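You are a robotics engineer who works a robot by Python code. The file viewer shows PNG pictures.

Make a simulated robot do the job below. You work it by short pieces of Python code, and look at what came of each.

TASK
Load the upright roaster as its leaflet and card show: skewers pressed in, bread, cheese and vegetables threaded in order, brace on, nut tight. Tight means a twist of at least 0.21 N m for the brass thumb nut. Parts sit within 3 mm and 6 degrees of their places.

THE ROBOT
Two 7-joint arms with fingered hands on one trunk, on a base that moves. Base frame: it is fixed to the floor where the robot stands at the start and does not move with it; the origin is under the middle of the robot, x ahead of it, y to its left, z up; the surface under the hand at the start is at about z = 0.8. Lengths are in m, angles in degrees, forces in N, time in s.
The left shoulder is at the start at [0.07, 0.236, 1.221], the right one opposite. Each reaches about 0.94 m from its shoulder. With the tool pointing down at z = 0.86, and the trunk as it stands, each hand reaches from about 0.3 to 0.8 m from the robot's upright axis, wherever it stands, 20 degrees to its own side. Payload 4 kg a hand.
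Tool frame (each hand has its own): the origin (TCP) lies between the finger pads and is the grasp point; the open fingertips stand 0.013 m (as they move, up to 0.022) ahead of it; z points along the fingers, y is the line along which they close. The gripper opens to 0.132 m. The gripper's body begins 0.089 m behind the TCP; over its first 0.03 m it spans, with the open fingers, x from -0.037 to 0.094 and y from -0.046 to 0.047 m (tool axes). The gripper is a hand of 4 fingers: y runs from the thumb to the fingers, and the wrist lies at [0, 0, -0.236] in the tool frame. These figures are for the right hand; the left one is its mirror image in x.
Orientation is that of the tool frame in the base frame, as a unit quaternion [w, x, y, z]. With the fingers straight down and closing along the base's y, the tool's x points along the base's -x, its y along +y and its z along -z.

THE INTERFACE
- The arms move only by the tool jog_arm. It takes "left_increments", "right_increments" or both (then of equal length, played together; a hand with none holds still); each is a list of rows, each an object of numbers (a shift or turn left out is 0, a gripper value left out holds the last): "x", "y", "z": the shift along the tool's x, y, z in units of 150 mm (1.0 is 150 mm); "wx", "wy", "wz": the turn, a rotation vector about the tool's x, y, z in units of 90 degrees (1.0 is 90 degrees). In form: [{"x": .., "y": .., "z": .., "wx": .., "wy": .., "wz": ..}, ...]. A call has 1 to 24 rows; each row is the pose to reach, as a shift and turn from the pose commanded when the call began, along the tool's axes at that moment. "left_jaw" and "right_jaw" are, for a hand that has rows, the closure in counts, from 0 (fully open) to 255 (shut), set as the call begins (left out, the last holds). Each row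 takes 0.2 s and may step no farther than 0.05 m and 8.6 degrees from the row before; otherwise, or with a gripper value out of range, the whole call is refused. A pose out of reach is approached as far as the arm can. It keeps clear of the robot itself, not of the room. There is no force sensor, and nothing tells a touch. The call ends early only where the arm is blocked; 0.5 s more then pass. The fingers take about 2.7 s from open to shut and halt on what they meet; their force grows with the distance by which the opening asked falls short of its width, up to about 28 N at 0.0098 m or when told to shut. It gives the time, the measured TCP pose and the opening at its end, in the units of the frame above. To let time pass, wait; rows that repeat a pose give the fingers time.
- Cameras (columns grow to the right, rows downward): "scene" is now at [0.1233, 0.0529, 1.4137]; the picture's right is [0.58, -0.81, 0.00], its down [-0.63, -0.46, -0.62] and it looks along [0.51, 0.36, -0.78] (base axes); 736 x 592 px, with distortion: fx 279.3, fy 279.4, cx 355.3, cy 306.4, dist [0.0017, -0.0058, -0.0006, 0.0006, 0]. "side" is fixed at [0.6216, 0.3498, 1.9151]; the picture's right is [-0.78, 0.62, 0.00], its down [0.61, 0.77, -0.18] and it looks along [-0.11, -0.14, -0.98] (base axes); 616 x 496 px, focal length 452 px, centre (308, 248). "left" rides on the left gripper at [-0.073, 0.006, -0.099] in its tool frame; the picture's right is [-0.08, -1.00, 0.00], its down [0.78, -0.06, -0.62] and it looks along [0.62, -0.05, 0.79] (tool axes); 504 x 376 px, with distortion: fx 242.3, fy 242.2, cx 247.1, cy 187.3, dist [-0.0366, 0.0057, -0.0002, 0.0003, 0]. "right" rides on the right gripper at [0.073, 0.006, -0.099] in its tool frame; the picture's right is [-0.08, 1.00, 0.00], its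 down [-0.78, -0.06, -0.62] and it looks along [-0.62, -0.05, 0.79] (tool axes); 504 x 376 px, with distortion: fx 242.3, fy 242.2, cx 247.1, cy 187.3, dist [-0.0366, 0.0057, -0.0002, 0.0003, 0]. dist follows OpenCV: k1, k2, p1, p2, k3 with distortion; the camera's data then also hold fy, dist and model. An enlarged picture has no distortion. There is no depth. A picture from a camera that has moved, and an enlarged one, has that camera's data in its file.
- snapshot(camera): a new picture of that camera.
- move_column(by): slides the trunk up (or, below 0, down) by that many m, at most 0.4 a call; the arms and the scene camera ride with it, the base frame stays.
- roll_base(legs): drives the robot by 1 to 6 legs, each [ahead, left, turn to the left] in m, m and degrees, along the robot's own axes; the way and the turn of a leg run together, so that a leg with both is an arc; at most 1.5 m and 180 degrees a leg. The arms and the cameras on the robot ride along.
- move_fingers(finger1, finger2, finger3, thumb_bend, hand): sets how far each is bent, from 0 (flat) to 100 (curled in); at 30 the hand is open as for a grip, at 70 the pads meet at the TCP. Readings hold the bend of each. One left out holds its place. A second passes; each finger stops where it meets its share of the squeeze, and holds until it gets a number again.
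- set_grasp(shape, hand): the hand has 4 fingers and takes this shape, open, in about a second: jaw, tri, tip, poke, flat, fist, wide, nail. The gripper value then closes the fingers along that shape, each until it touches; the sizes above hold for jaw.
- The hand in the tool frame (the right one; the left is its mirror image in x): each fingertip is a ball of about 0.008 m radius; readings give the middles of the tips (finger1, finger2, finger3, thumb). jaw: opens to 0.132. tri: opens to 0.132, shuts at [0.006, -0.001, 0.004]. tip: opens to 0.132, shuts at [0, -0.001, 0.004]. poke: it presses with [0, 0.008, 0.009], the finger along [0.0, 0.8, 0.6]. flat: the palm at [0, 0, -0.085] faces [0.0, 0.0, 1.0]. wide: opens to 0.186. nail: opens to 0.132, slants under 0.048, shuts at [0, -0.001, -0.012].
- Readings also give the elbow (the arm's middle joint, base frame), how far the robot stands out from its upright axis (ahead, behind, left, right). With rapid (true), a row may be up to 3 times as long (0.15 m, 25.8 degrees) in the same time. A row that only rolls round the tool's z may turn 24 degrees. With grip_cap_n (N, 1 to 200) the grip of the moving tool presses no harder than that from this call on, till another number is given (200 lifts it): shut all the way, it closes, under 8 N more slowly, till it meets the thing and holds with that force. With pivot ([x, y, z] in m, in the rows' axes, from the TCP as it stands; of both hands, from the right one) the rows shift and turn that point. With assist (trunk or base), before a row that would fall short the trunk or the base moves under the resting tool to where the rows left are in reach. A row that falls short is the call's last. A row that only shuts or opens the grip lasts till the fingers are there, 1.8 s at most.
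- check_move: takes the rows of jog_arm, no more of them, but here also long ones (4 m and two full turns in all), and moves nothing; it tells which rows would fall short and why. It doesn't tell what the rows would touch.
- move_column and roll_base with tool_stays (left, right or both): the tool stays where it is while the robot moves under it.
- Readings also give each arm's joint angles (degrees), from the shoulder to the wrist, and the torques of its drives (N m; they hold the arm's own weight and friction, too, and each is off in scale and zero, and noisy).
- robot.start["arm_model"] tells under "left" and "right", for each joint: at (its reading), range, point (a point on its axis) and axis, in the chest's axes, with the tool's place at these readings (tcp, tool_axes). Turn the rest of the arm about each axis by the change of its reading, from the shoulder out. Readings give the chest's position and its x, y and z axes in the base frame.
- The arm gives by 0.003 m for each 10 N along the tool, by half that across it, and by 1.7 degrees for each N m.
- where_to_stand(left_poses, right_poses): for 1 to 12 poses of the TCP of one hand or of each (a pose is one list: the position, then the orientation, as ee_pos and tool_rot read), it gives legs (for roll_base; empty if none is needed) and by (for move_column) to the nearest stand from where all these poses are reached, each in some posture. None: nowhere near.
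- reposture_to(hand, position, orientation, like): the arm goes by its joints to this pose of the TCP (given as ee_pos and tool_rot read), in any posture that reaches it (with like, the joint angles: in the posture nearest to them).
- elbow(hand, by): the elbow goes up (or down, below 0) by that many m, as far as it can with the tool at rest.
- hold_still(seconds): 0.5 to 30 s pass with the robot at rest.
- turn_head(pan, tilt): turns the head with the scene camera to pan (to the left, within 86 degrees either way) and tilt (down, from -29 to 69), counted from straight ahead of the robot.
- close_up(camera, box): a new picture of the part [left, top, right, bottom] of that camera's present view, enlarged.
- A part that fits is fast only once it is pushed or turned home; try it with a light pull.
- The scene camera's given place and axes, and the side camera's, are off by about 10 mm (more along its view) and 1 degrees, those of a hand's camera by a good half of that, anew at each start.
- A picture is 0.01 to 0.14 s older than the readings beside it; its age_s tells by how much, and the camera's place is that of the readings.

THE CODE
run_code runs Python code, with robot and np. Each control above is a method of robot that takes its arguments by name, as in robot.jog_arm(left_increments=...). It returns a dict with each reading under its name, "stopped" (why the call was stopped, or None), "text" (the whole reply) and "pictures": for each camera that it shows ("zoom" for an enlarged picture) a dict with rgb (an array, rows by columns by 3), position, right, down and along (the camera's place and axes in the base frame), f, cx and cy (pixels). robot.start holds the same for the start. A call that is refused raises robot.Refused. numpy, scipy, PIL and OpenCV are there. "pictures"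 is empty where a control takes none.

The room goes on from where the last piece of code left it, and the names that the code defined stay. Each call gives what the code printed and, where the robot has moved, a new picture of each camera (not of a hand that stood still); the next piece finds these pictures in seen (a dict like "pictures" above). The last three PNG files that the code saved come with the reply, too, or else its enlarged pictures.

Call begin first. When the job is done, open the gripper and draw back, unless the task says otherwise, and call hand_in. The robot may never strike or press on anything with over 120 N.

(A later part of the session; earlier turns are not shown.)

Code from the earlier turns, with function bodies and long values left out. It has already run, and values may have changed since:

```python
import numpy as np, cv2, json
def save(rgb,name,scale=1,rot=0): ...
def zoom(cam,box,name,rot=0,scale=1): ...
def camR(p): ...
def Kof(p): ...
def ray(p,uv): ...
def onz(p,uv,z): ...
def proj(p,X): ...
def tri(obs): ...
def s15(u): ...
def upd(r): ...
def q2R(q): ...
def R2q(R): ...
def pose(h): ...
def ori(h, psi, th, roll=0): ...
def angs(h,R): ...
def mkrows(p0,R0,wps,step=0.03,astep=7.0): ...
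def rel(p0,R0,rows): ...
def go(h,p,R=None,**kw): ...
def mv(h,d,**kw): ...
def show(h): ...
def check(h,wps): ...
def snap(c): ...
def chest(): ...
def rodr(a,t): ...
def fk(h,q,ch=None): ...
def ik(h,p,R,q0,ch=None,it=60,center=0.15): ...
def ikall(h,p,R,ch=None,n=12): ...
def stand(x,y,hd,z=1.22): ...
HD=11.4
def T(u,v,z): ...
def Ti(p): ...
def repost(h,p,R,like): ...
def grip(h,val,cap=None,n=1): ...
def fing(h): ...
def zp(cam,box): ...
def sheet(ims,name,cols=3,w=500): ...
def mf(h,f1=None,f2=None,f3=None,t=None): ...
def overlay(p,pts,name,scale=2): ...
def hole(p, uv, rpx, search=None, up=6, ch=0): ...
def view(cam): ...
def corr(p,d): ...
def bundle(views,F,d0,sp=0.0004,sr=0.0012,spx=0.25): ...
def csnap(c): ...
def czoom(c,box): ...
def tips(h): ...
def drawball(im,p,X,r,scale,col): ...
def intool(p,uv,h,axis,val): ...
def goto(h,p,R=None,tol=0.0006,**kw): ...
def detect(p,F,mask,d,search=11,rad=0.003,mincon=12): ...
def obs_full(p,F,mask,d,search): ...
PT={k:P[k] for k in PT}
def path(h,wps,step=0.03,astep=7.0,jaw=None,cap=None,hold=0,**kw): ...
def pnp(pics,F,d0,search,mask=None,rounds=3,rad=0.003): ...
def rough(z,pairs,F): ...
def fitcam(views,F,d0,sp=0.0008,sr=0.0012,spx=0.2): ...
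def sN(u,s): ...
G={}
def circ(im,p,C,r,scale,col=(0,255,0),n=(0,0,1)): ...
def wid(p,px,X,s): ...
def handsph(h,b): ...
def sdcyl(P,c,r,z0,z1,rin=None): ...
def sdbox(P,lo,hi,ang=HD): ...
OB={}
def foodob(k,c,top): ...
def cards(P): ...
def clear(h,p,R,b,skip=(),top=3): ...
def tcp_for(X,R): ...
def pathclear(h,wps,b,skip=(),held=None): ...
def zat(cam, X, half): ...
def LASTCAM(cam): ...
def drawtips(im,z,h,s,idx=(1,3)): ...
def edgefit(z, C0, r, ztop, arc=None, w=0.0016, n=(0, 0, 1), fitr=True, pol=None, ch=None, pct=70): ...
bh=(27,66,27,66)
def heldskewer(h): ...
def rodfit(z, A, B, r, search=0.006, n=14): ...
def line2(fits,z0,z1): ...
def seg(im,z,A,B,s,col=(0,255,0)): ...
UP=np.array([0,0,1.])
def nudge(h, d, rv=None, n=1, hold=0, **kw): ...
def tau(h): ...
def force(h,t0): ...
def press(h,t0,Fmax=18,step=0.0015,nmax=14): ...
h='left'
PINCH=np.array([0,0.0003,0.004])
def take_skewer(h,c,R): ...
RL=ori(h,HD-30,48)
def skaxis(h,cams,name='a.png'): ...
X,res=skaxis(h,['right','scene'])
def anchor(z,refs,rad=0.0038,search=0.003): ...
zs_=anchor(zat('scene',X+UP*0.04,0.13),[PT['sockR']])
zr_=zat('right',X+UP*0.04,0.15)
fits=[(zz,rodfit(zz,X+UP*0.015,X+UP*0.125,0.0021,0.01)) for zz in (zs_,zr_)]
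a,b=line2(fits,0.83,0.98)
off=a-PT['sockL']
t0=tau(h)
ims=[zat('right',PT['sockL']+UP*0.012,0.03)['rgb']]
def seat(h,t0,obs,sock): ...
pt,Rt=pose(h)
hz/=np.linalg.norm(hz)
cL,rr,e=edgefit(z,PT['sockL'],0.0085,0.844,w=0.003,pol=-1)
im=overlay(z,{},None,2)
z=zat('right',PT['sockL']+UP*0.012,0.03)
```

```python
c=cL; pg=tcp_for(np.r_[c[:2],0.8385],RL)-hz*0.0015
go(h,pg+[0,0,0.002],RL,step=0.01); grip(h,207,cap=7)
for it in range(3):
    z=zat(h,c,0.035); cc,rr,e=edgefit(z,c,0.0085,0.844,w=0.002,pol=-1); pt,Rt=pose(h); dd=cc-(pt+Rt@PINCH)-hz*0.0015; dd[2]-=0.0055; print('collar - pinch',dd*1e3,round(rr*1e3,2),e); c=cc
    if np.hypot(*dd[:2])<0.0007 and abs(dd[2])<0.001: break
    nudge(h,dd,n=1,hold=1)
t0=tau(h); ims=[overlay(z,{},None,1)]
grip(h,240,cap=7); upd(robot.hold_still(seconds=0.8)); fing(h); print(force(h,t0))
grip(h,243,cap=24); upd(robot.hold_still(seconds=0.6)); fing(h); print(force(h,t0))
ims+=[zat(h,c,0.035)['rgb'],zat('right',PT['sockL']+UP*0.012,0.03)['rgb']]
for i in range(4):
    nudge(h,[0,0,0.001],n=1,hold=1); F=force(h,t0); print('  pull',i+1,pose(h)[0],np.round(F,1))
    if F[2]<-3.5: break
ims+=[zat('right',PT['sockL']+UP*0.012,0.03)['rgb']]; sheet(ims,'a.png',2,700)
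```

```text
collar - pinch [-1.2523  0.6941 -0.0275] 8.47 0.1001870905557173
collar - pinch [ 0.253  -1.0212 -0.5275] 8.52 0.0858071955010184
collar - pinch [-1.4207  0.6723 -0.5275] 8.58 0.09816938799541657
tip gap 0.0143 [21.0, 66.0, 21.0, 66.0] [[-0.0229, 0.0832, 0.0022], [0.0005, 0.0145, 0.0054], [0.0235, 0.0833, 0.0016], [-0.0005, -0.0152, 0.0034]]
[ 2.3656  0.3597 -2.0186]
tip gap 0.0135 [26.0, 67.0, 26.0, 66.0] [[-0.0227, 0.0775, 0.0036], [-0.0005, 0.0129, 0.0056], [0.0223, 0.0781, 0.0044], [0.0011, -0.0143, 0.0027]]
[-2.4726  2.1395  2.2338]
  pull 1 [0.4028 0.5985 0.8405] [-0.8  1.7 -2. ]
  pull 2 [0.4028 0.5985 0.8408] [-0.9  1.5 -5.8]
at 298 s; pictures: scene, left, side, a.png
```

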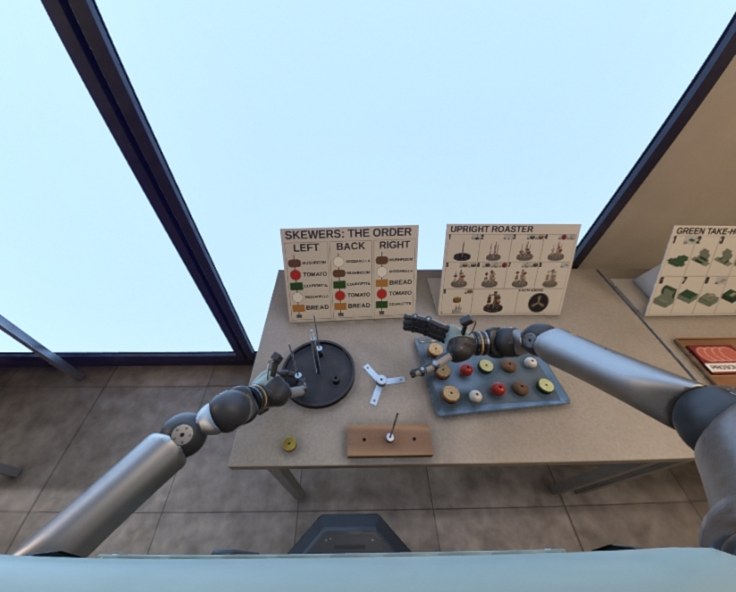

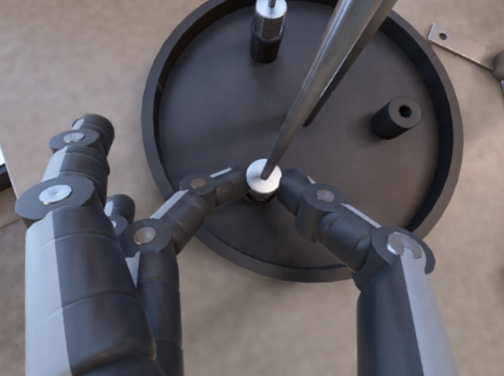

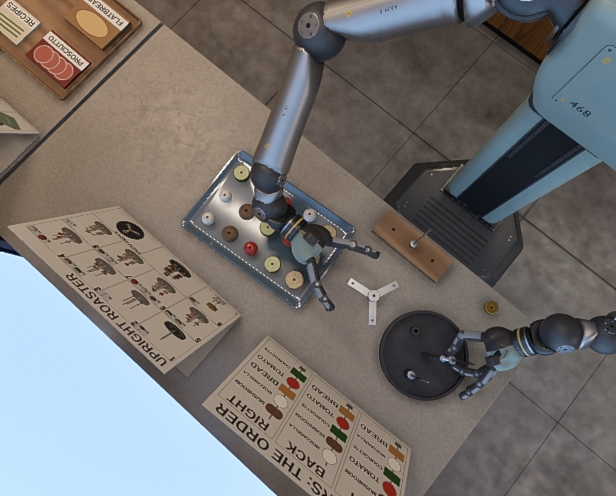

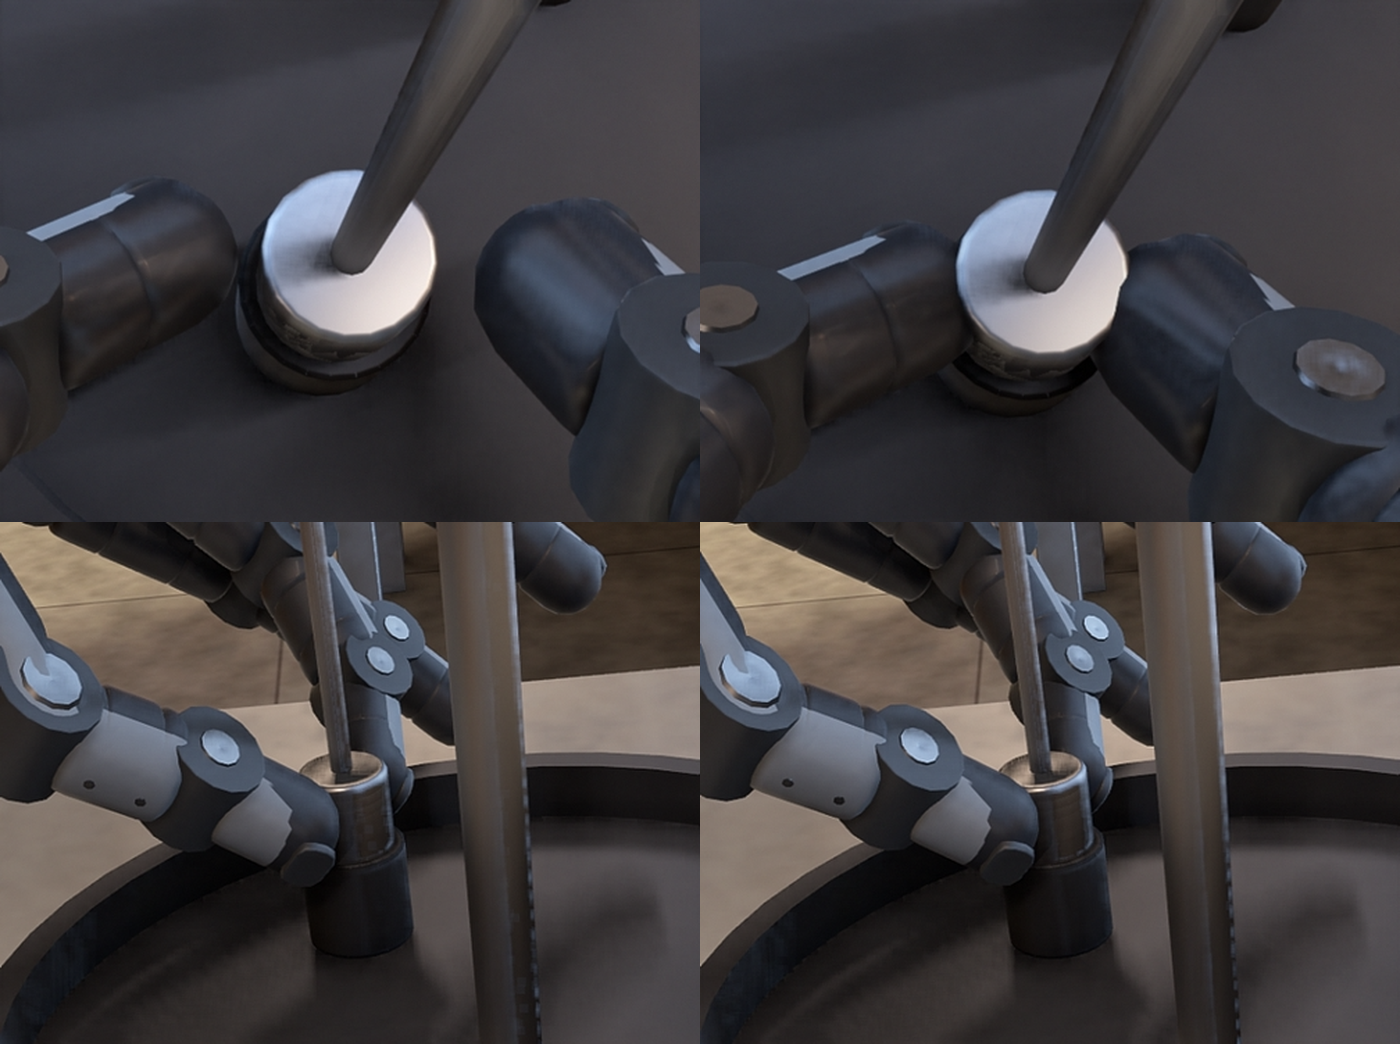

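```python
nudge(h,[0,0,-0.0075],n=4,hold=1); print(np.round(force(h,t0),1)); nudge(h,[0,0,0.005],n=2,hold=1); print(np.round(force(h,t0),1))
grip(h,192,cap=7); upd(robot.hold_still(seconds=0.8))
OB['skL']=lambda P: np.minimum(sdcyl(P,PT['sockL'],0.009,0.8,0.844),sdcyl(P,PT['sockL'],0.0023,0.8,0.994))
pt,Rt=pose(h); wps=[(pt-Rt[:,2]*0.07,RL),(T(0.46,0.63,0.93),ori(h,HD-50,65)),(T(0.54,0.66,0.93),ori(h,HD-92,88))]
c,e=pathclear(h,wps,(0,60,0,60),skip=['sockL'])
if c>3: path(h,wps,step=0.025); upd(robot.set_grasp(shape='jaw',hand=h)); show(h)
h='right'; upd(robot.set_grasp(shape='tip',hand=h)); grip(h,190,cap=7); upd(robot.hold_still(seconds=1.0))
z=zat('side',G['col2'],0.07); c2,rr,e=edgefit(z,G['col2'],0.0085,0.838,w=0.003,pol=-1); print('col2',Ti(c2),rr,e); G['col2']=c2
R=ori(h,HD+62,48); pg=tcp_for(np.r_[c2[:2],0.833],R)
wps=[(T(0.42,0.15,0.95),ori(h,HD+70,60)),(pg-R[:,2]*0.07,R)]
c,e=pathclear(h,wps,(0,60,0,60)); print(check(h,wps))
if c>8 and e<0.003:
    ok=path(h,wps,step=0.03)
    if ok:
        go(h,pg-R[:,2]*0.022,R,step=0.015); show(h)
        z=zat(h,c2,0.04); c2,rr,e=edgefit(z,c2,0.0085,0.838,w=0.003,pol=-1); print(Ti(c2),rr,e)
        im=overlay(z,{'c':G['col2']},None,2); circ(im,z,c2,rr,2); drawtips(im,z,h,2); save(im,'a.png')
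```

```text
[-3.6  2.5  8.8]
[-1.5  3.4 -0.9]
clear [(7.6, 'skL', 'f2_2', 0), (100.5, 'table', 'f3_2', 32)] ikerr 0.0 margin 15 elbow z 1.048
left [0.3983 0.7526 0.9279] (np.float64(-80.76), np.float64(88.22), np.float64(0.03)) gap 0.1317 q [58.0, 43.7, -100.5, 38.0, -41.1, 98.0, 99.8] t 307.3
col2 [0.3576 0.2731 0.838 ] 0.008601919959808876 0.061959855048732665
clear [(45.7, 'sk2', 'th_2', 25), (70.8, 'b10', 'block', 0), (75.1, 't11', 'block', 1), (84.4, 'b00', 'block', 3)] ikerr 0.0 margin 12 elbow z 1.171
every row is in reach
right fingertips at the last pose, as now bent (base frame): [[0.382, 0.264, 0.908], [0.306, 0.284, 0.879], [0.372, 0.235, 0.874], [0.257, 0.297, 0.881]]
right [0.2885 0.3197 0.8506] (np.float64(73.37), np.float64(47.67), np.float64(0.21)) gap 0.0342 q [22.7, 70.0, -80.6, 127.1, -5.5, -15.9, 129.6] t 316.2
[0.3574 0.2724 0.838 ] 0.008454265421065713 0.10028607437488017
at 316 s; pictures: scene, right, left, side, a.png
```

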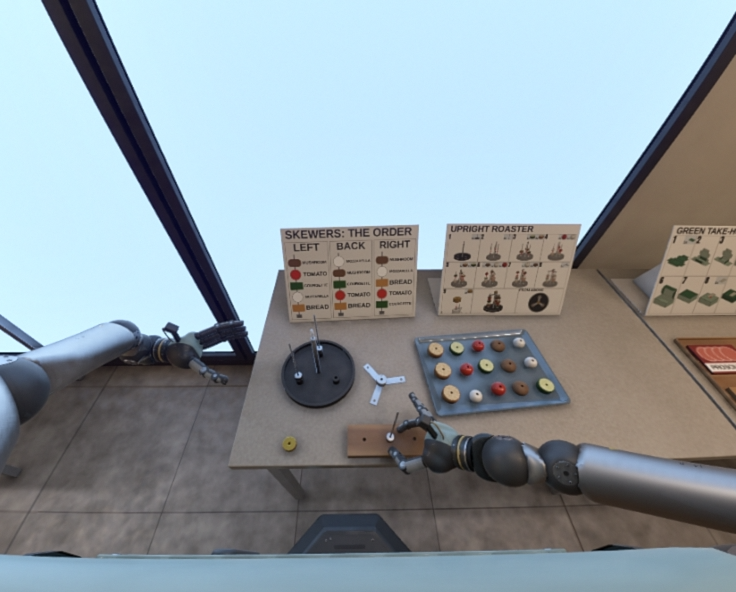

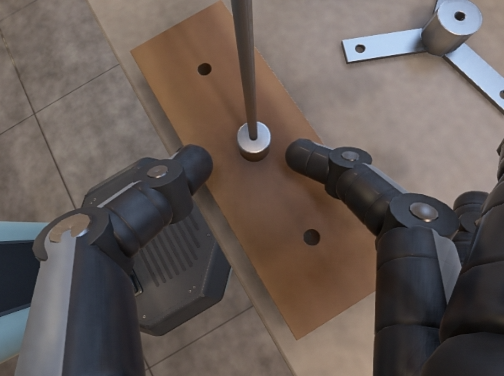

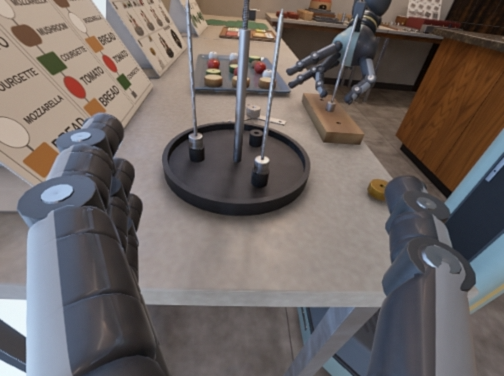

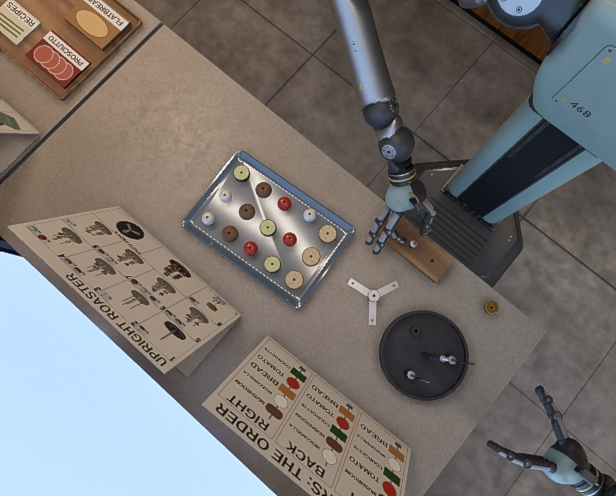

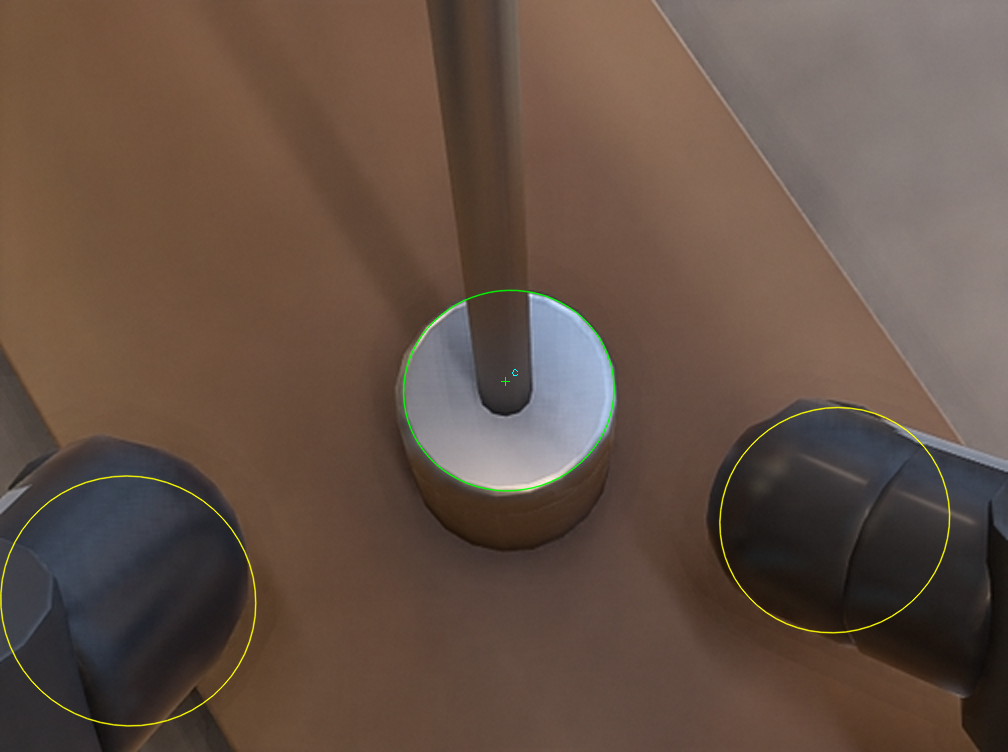

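```python
def take_skewer(h,c,R):
    pg=tcp_for(np.r_[c[:2],0.833],R)
    go(h,pg+[0,0,0.001],R,step=0.008); grip(h,207,cap=7)
    for it in range(6):
        z=zat(h,c,0.035); cc,rr,e=edgefit(z,c,0.0085,0.838,w=0.002,pol=-1); pt,Rt=pose(h); dd=cc-(pt+Rt@PINCH); dd[2]-=0.005; print('collar - pinch',dd*1e3,round(rr*1e3,2),e); c=cc
        if (np.hypot(*dd[:2])<0.0007 and abs(dd[2])<0.0009) or it==5: break
        nudge(h,dd*0.6,n=1,hold=1)
    grip(h,240,cap=7); upd(robot.hold_still(seconds=1.0)); fing(h)
    ims=[zat(h,c,0.05)['rgb']]
    grip(h,240,cap=12); nudge(h,[0,0,0.016],n=4); nudge(h,[0,0,0.03],n=4); fing(h)
    ims.append(zat(h,c+UP*0.046,0.05)['rgb']); sheet(ims,'a.png',2,750)
take_skewer(h,c2,R); show(h)
OB.pop('sk2')
for a in (25,30,35,40): print('R',a,clear(h,tcp_for(np.r_[PT['sockR'][:2],0.8375],ori(h,HD+a,48)),ori(h,HD+a,48),bh,['sockR'],4))
```

```text
collar - pinch [-0.7446  0.0294 -0.8256] 8.42 0.06768734952025332
collar - pinch [-0.1051 -1.14   -0.4316] 8.45 0.05962731812309778
collar - pinch [ 0.7163 -0.144   0.2716] 8.37 0.07013172259952641
collar - pinch [1.5119 0.9686 0.6656] 8.41 0.06093749047935727
collar - pinch [ 0.3981  1.413  -0.322 ] 8.39 0.07226579277211463
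collar - pinch [ 0.4651  0.3993 -0.0316] 8.4 0.07645373007317095
tip gap 0.0152 [14.0, 66.0, 14.0, 65.0] [[0.0225, 0.0902, -0.0028], [0.0001, 0.0143, 0.0049], [-0.0226, 0.0907, -0.0036], [-0.0001, -0.0163, 0.0027]]
tip gap 0.0146 [25.0, 66.0, 25.0, 66.0] [[0.0227, 0.0796, 0.0029], [-0.0003, 0.0153, 0.0053], [-0.0225, 0.0785, 0.0023], [-0.0001, -0.0163, 0.0027]]
right [0.2957 0.3334 0.882 ] (np.float64(73.32), np.float64(48.05), np.float64(-0.14)) gap 0.0146 q [24.9, 70.3, -78.0, 131.0, -9.7, -18.7, 134.0] t 327.4
R 25 [(9.9, 'brace', 'f3_2'), (12.9, 'table', 'f3_2'), (14.6, 'rim', 'f3_2'), (20.5, 'floor', 'th_2')]
R 30 [(9.9, 'brace', 'f3_2'), (12.3, 'rim', 'f3_2'), (12.9, 'table', 'f3_2'), (19.5, 'floor', 'f3_2')]
R 35 [(9.8, 'rim', 'f3_2'), (9.9, 'brace', 'f3_2'), (12.9, 'table', 'f3_2'), (17.3, 'floor', 'f3_2')]
R 40 [(7.0, 'rim', 'f3_2'), (10.0, 'brace', 'f3_2'), (12.9, 'table', 'f3_2'), (15.0, 'floor', 'f3_2')]
at 327 s; pictures: scene, right, side, a.png
```

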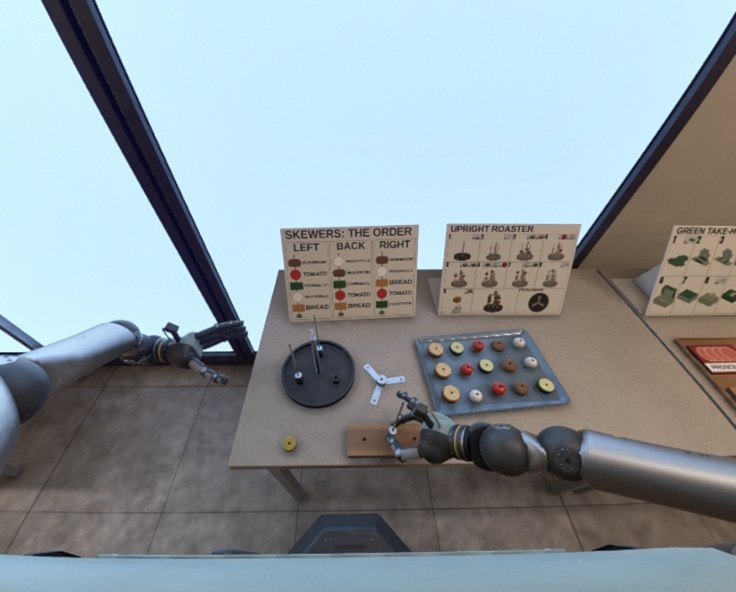

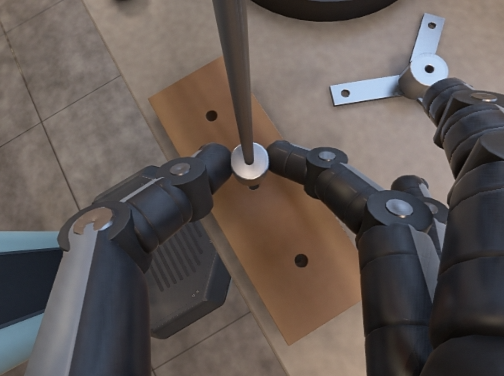

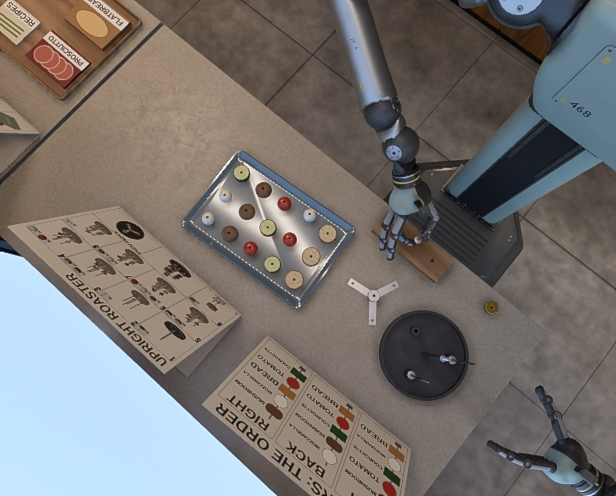

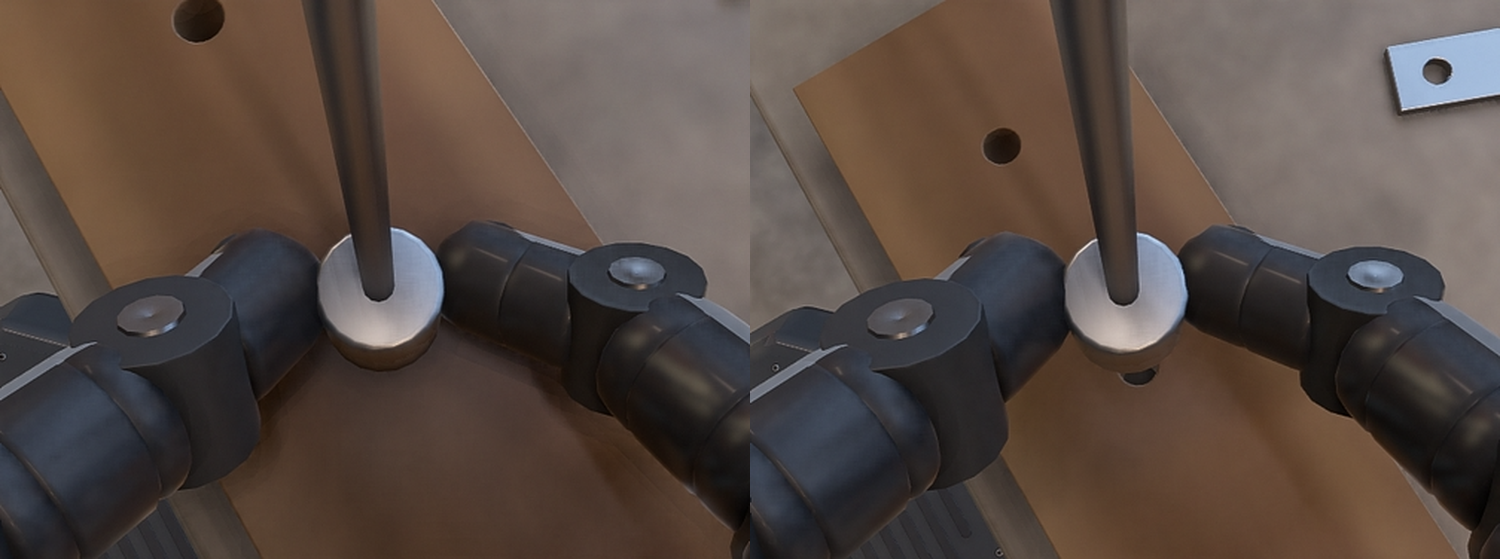

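```python
HS=heldskewer(h)
RR_=ori(h,HD+35,48); pR=tcp_for(np.r_[PT['sockR'][:2],0.839],RR_)
wps=[(T(0.42,0.33,0.895),ori(h,HD+45,48)),(pR+[0,0,0.045]+T(-0.02,-0.015,0),RR_),(pR+[0,0,0.026],RR_)]
c,e=pathclear(h,wps,bh,held=HS,skip=['sockR']); print(check(h,wps))
if c>8 and e<0.003: path(h,wps,step=0.02,astep=5); show(h)
grip(h,243,cap=24); upd(robot.hold_still(seconds=0.6)); fing(h)
X,res=skaxis(h,['left','scene','right']); print((X-PT['sockR'])*1e3)
z=zat('left',X-UP*0.02,0.03); overlay(z,{'s':PT['sockR'],'x':X},'b.png',2); z=zat('right',X-UP*0.02,0.03); overlay(z,{'s':PT['sockR'],'x':X+UP*0.005},'c.png',2);
```

```text
clear [(25.0, 'floor', 'held', 22), (25.5, 'rim', 'f3_2', 22), (26.8, 'rack', 'held', 0), (33.0, 'table', 'held', 22)] ikerr 0.0 margin 13 elbow z 1.021
every row is in reach
right fingertips at the last pose, as now bent (base frame): [[0.495, 0.455, 0.883], [0.439, 0.49, 0.865], [0.474, 0.433, 0.849], [0.415, 0.51, 0.866]]
right [0.4251 0.5004 0.868 ] (np.float64(46.6), np.float64(47.86), np.float64(-0.2)) gap 0.0146 q [31.0, 33.3, -74.5, 110.6, -5.5, -50.5, 145.9] t 330.3
tip gap 0.0136 [26.0, 67.0, 26.0, 66.0] [[0.0236, 0.0779, 0.0037], [-0.0001, 0.014, 0.0056], [-0.0223, 0.0784, 0.0039], [-0.0002, -0.0158, 0.0042]]
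['left', 'scene'] [-0.4336 -0.9052  0.    ] [-0.2112 -1.3904]
['left', 'right'] [-0.5034 -0.1241  0.    ] [-0.1871 -1.6597]
['scene', 'right'] [-1.272  -1.1304  0.    ] [ 0.0779 -1.3127]
[-0.4776  4.2611 35.2258]
at 332 s; pictures: scene, right, side, a.png, b.png, c.png
```

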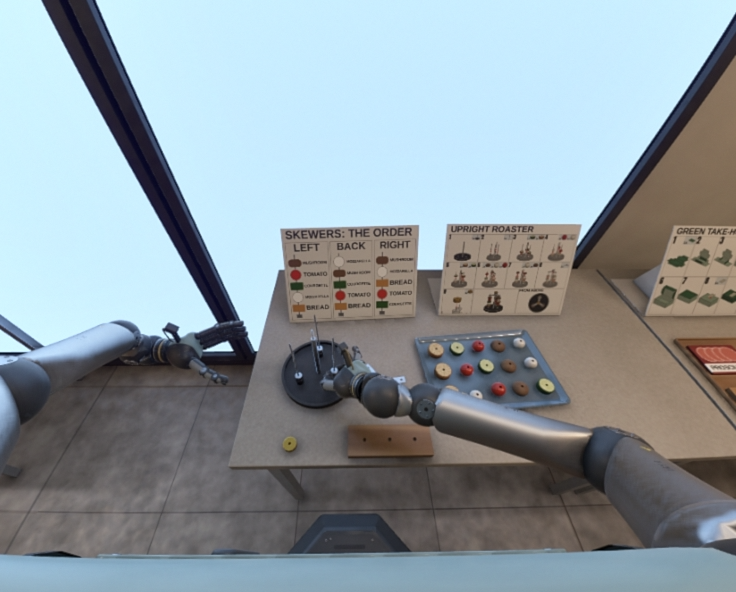

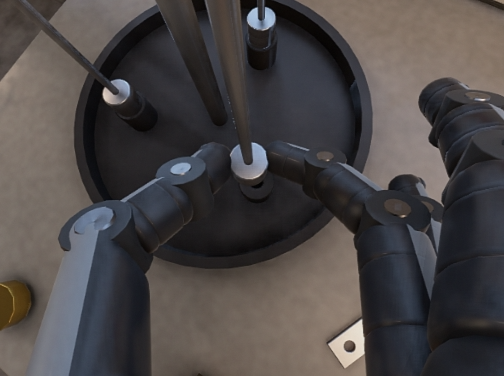

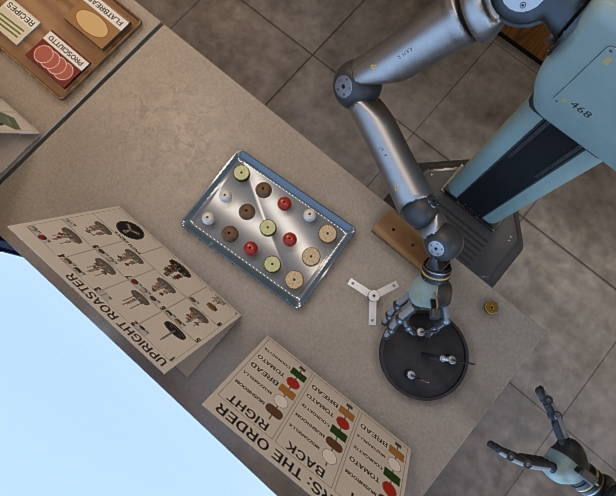

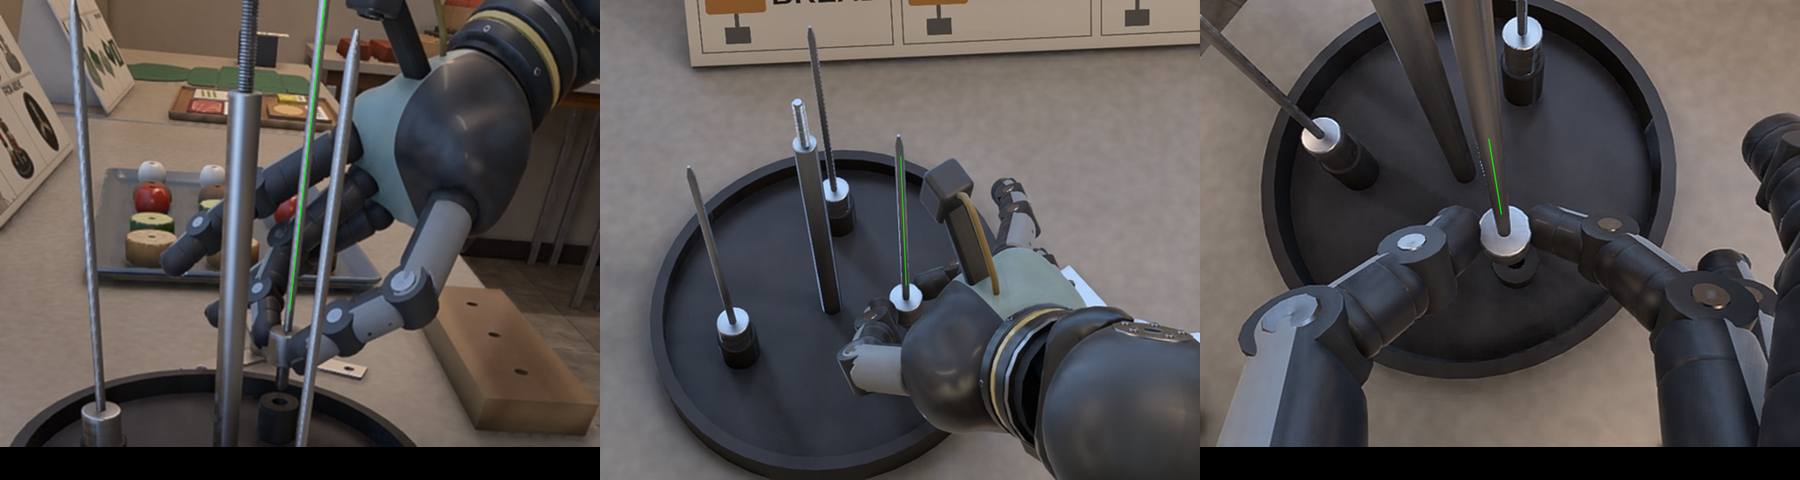

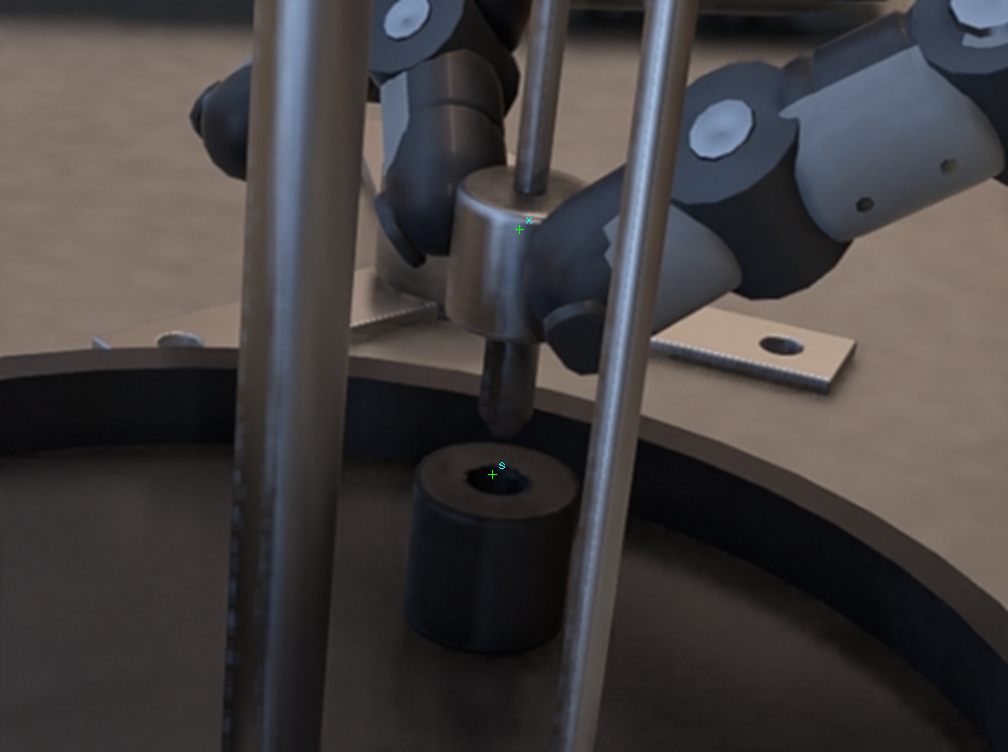

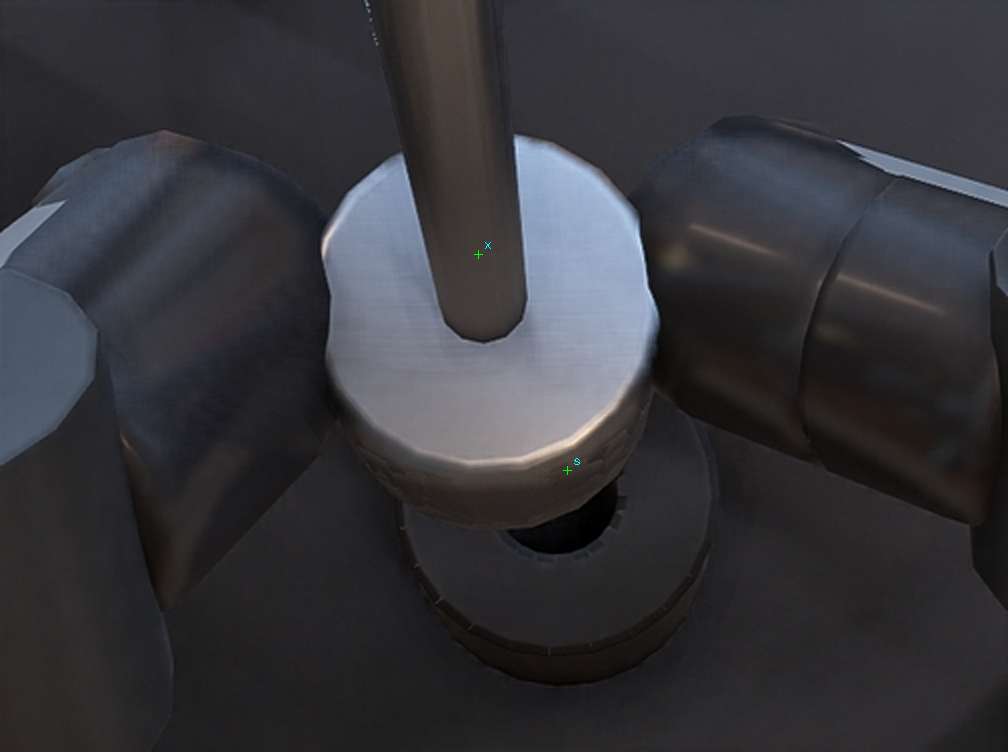

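```python
cc=onz(z,sN((484,300),2),X[2]+0.005); ss=onz(z,sN((558,497),2),0.828); print((cc-ss)*1e3)
nudge(h,[-(cc-ss)[0],-(cc-ss)[1],-0.003],rv=np.array([-1.4,0.2,0]),n=2,hold=1); upd(robot.hold_still(seconds=0.5))
X,res=skaxis(h,['left','scene']); a,b=res[(0,1)]; print('axis - socket',(a-PT['sockR'])*1e3)
z=zat('left',X-UP*0.02,0.03); overlay(z,{'s':PT['sockR'],'x':X},'b.png',2); z=zat('right',X-UP*0.02,0.03); im=overlay(z,{'s':PT['sockR'],'x':X+UP*0.005},None,2)
cc,rr,e=edgefit(z,X,0.0085,X[2]+0.005,w=0.003,pol=-1); circ(im,z,cc,rr,2); circ(im,z,np.r_[cc[:2],0.828],0.0108,2,(255,0,0)); save(im,'c.png')
```

```text
[-0.2539  3.239  40.6152]
['left', 'scene'] [-0.3292  0.6056  0.    ] [-0.4754 -0.044 ]
axis - socket [-0.7032 -1.1909 32.8877]
at 333 s; pictures: scene, right, side, a.png, b.png, c.png
```

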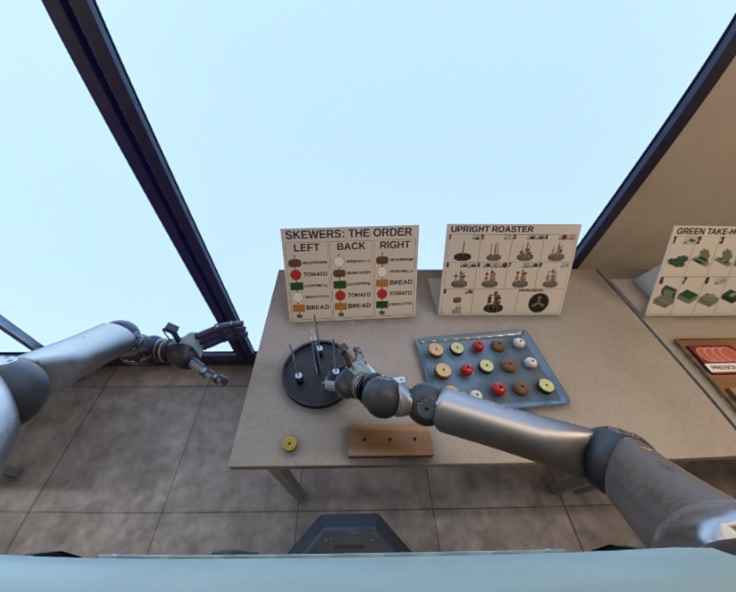

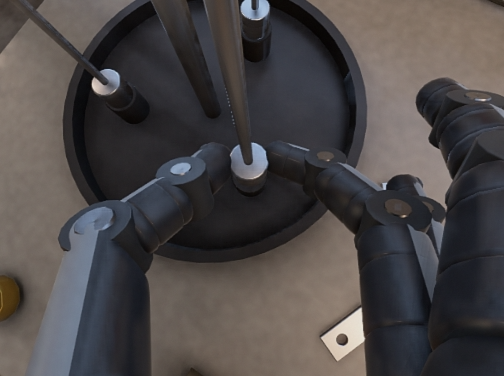

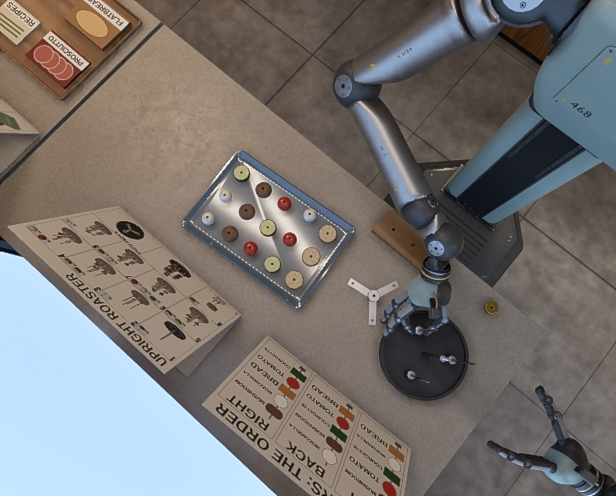

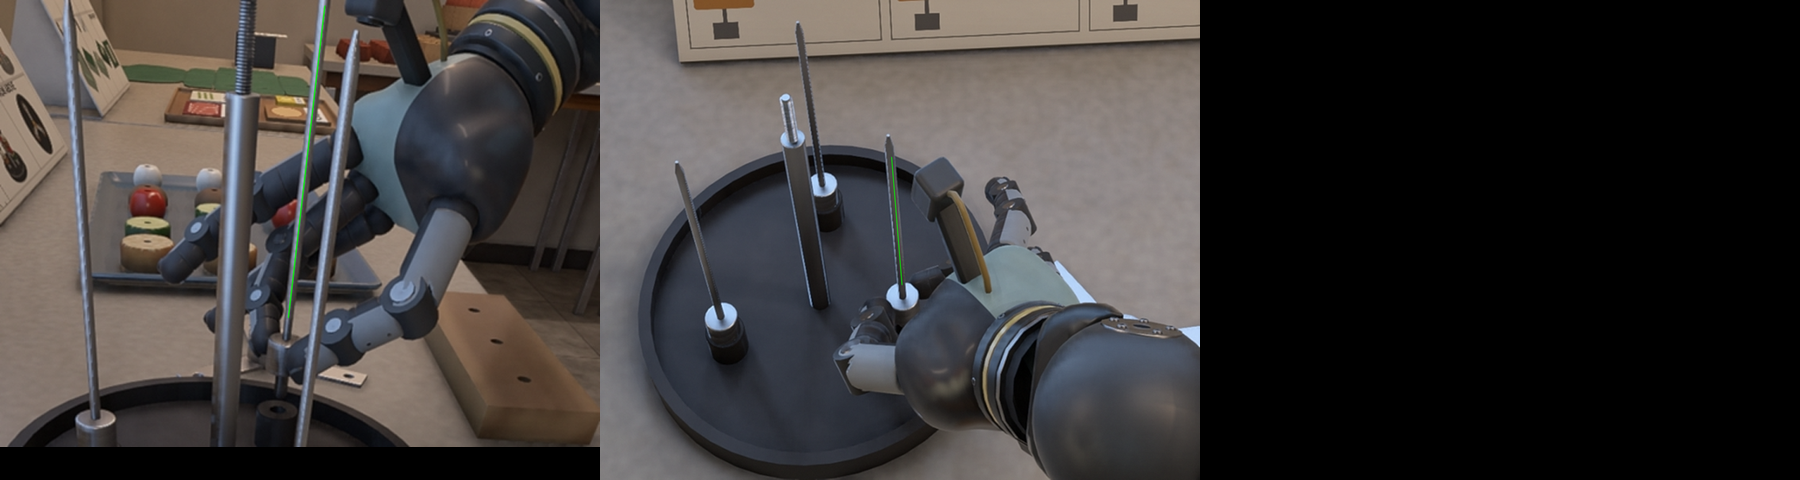

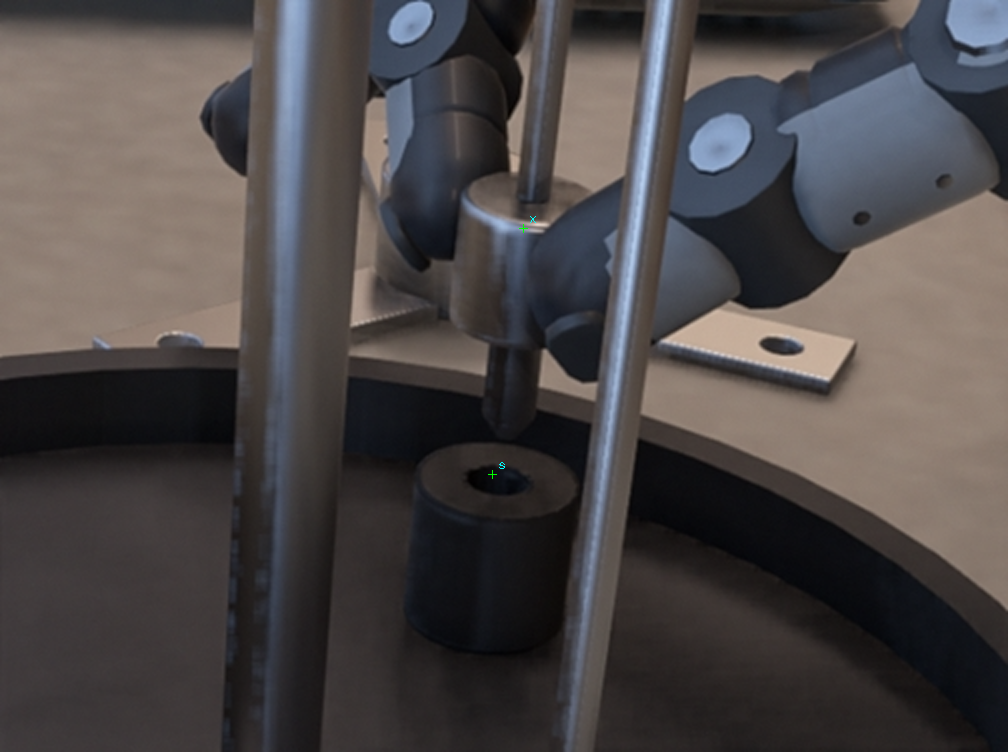

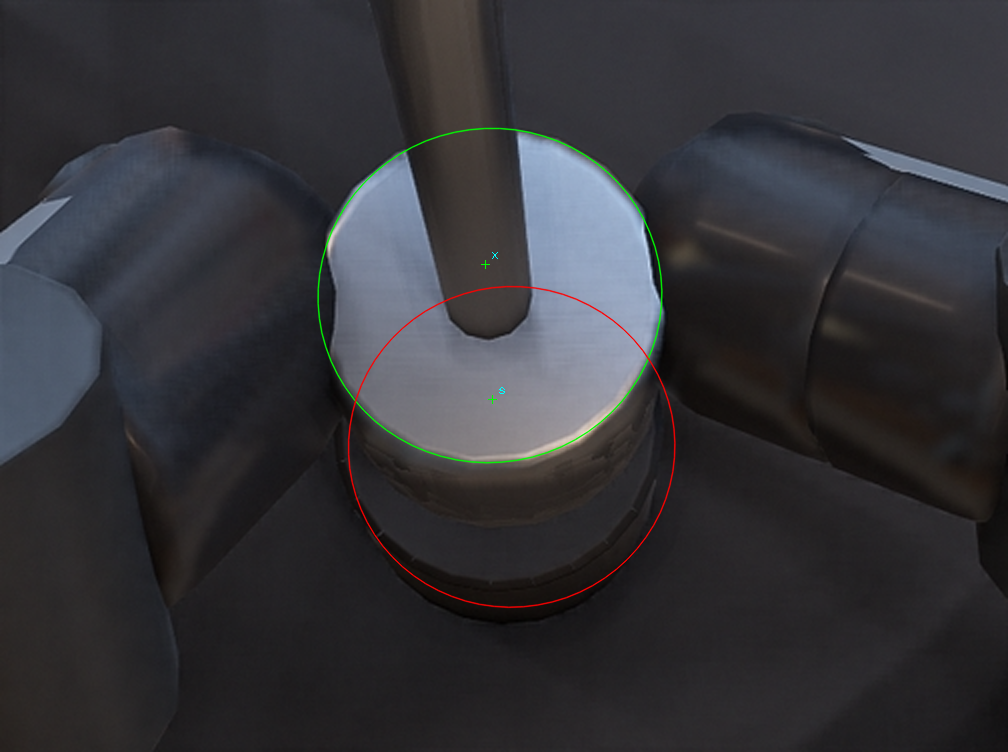

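```python
print(nudge(h,[0.0002,0.0012,-0.004],n=2,hold=1)*1e3); t0=tau(h)
ims=[zat('left',PT['sockR']+UP*0.012,0.03)['rgb']]
for dz in (0.004,0.004,0.003):
    nudge(h,[0,0,-dz],n=3,hold=1); F=force(h,t0); print(pose(h)[0],np.round(F,1)); ims.append(zat('left',PT['sockR']+UP*0.012,0.03)['rgb'])
    if F[2]>4: break
sheet(ims,'a.png',2,700)
```

```text
[ 1.2  1.3 -2.7]
[0.4251 0.4946 0.8581] [-1.7 -2.6  2.3]
[0.4261 0.496  0.8523] [-1.4 -0.7  0.9]
[0.4258 0.4944 0.8497] [-1.5 -1.5  1.8]
at 337 s; pictures: scene, right, side, a.png
```

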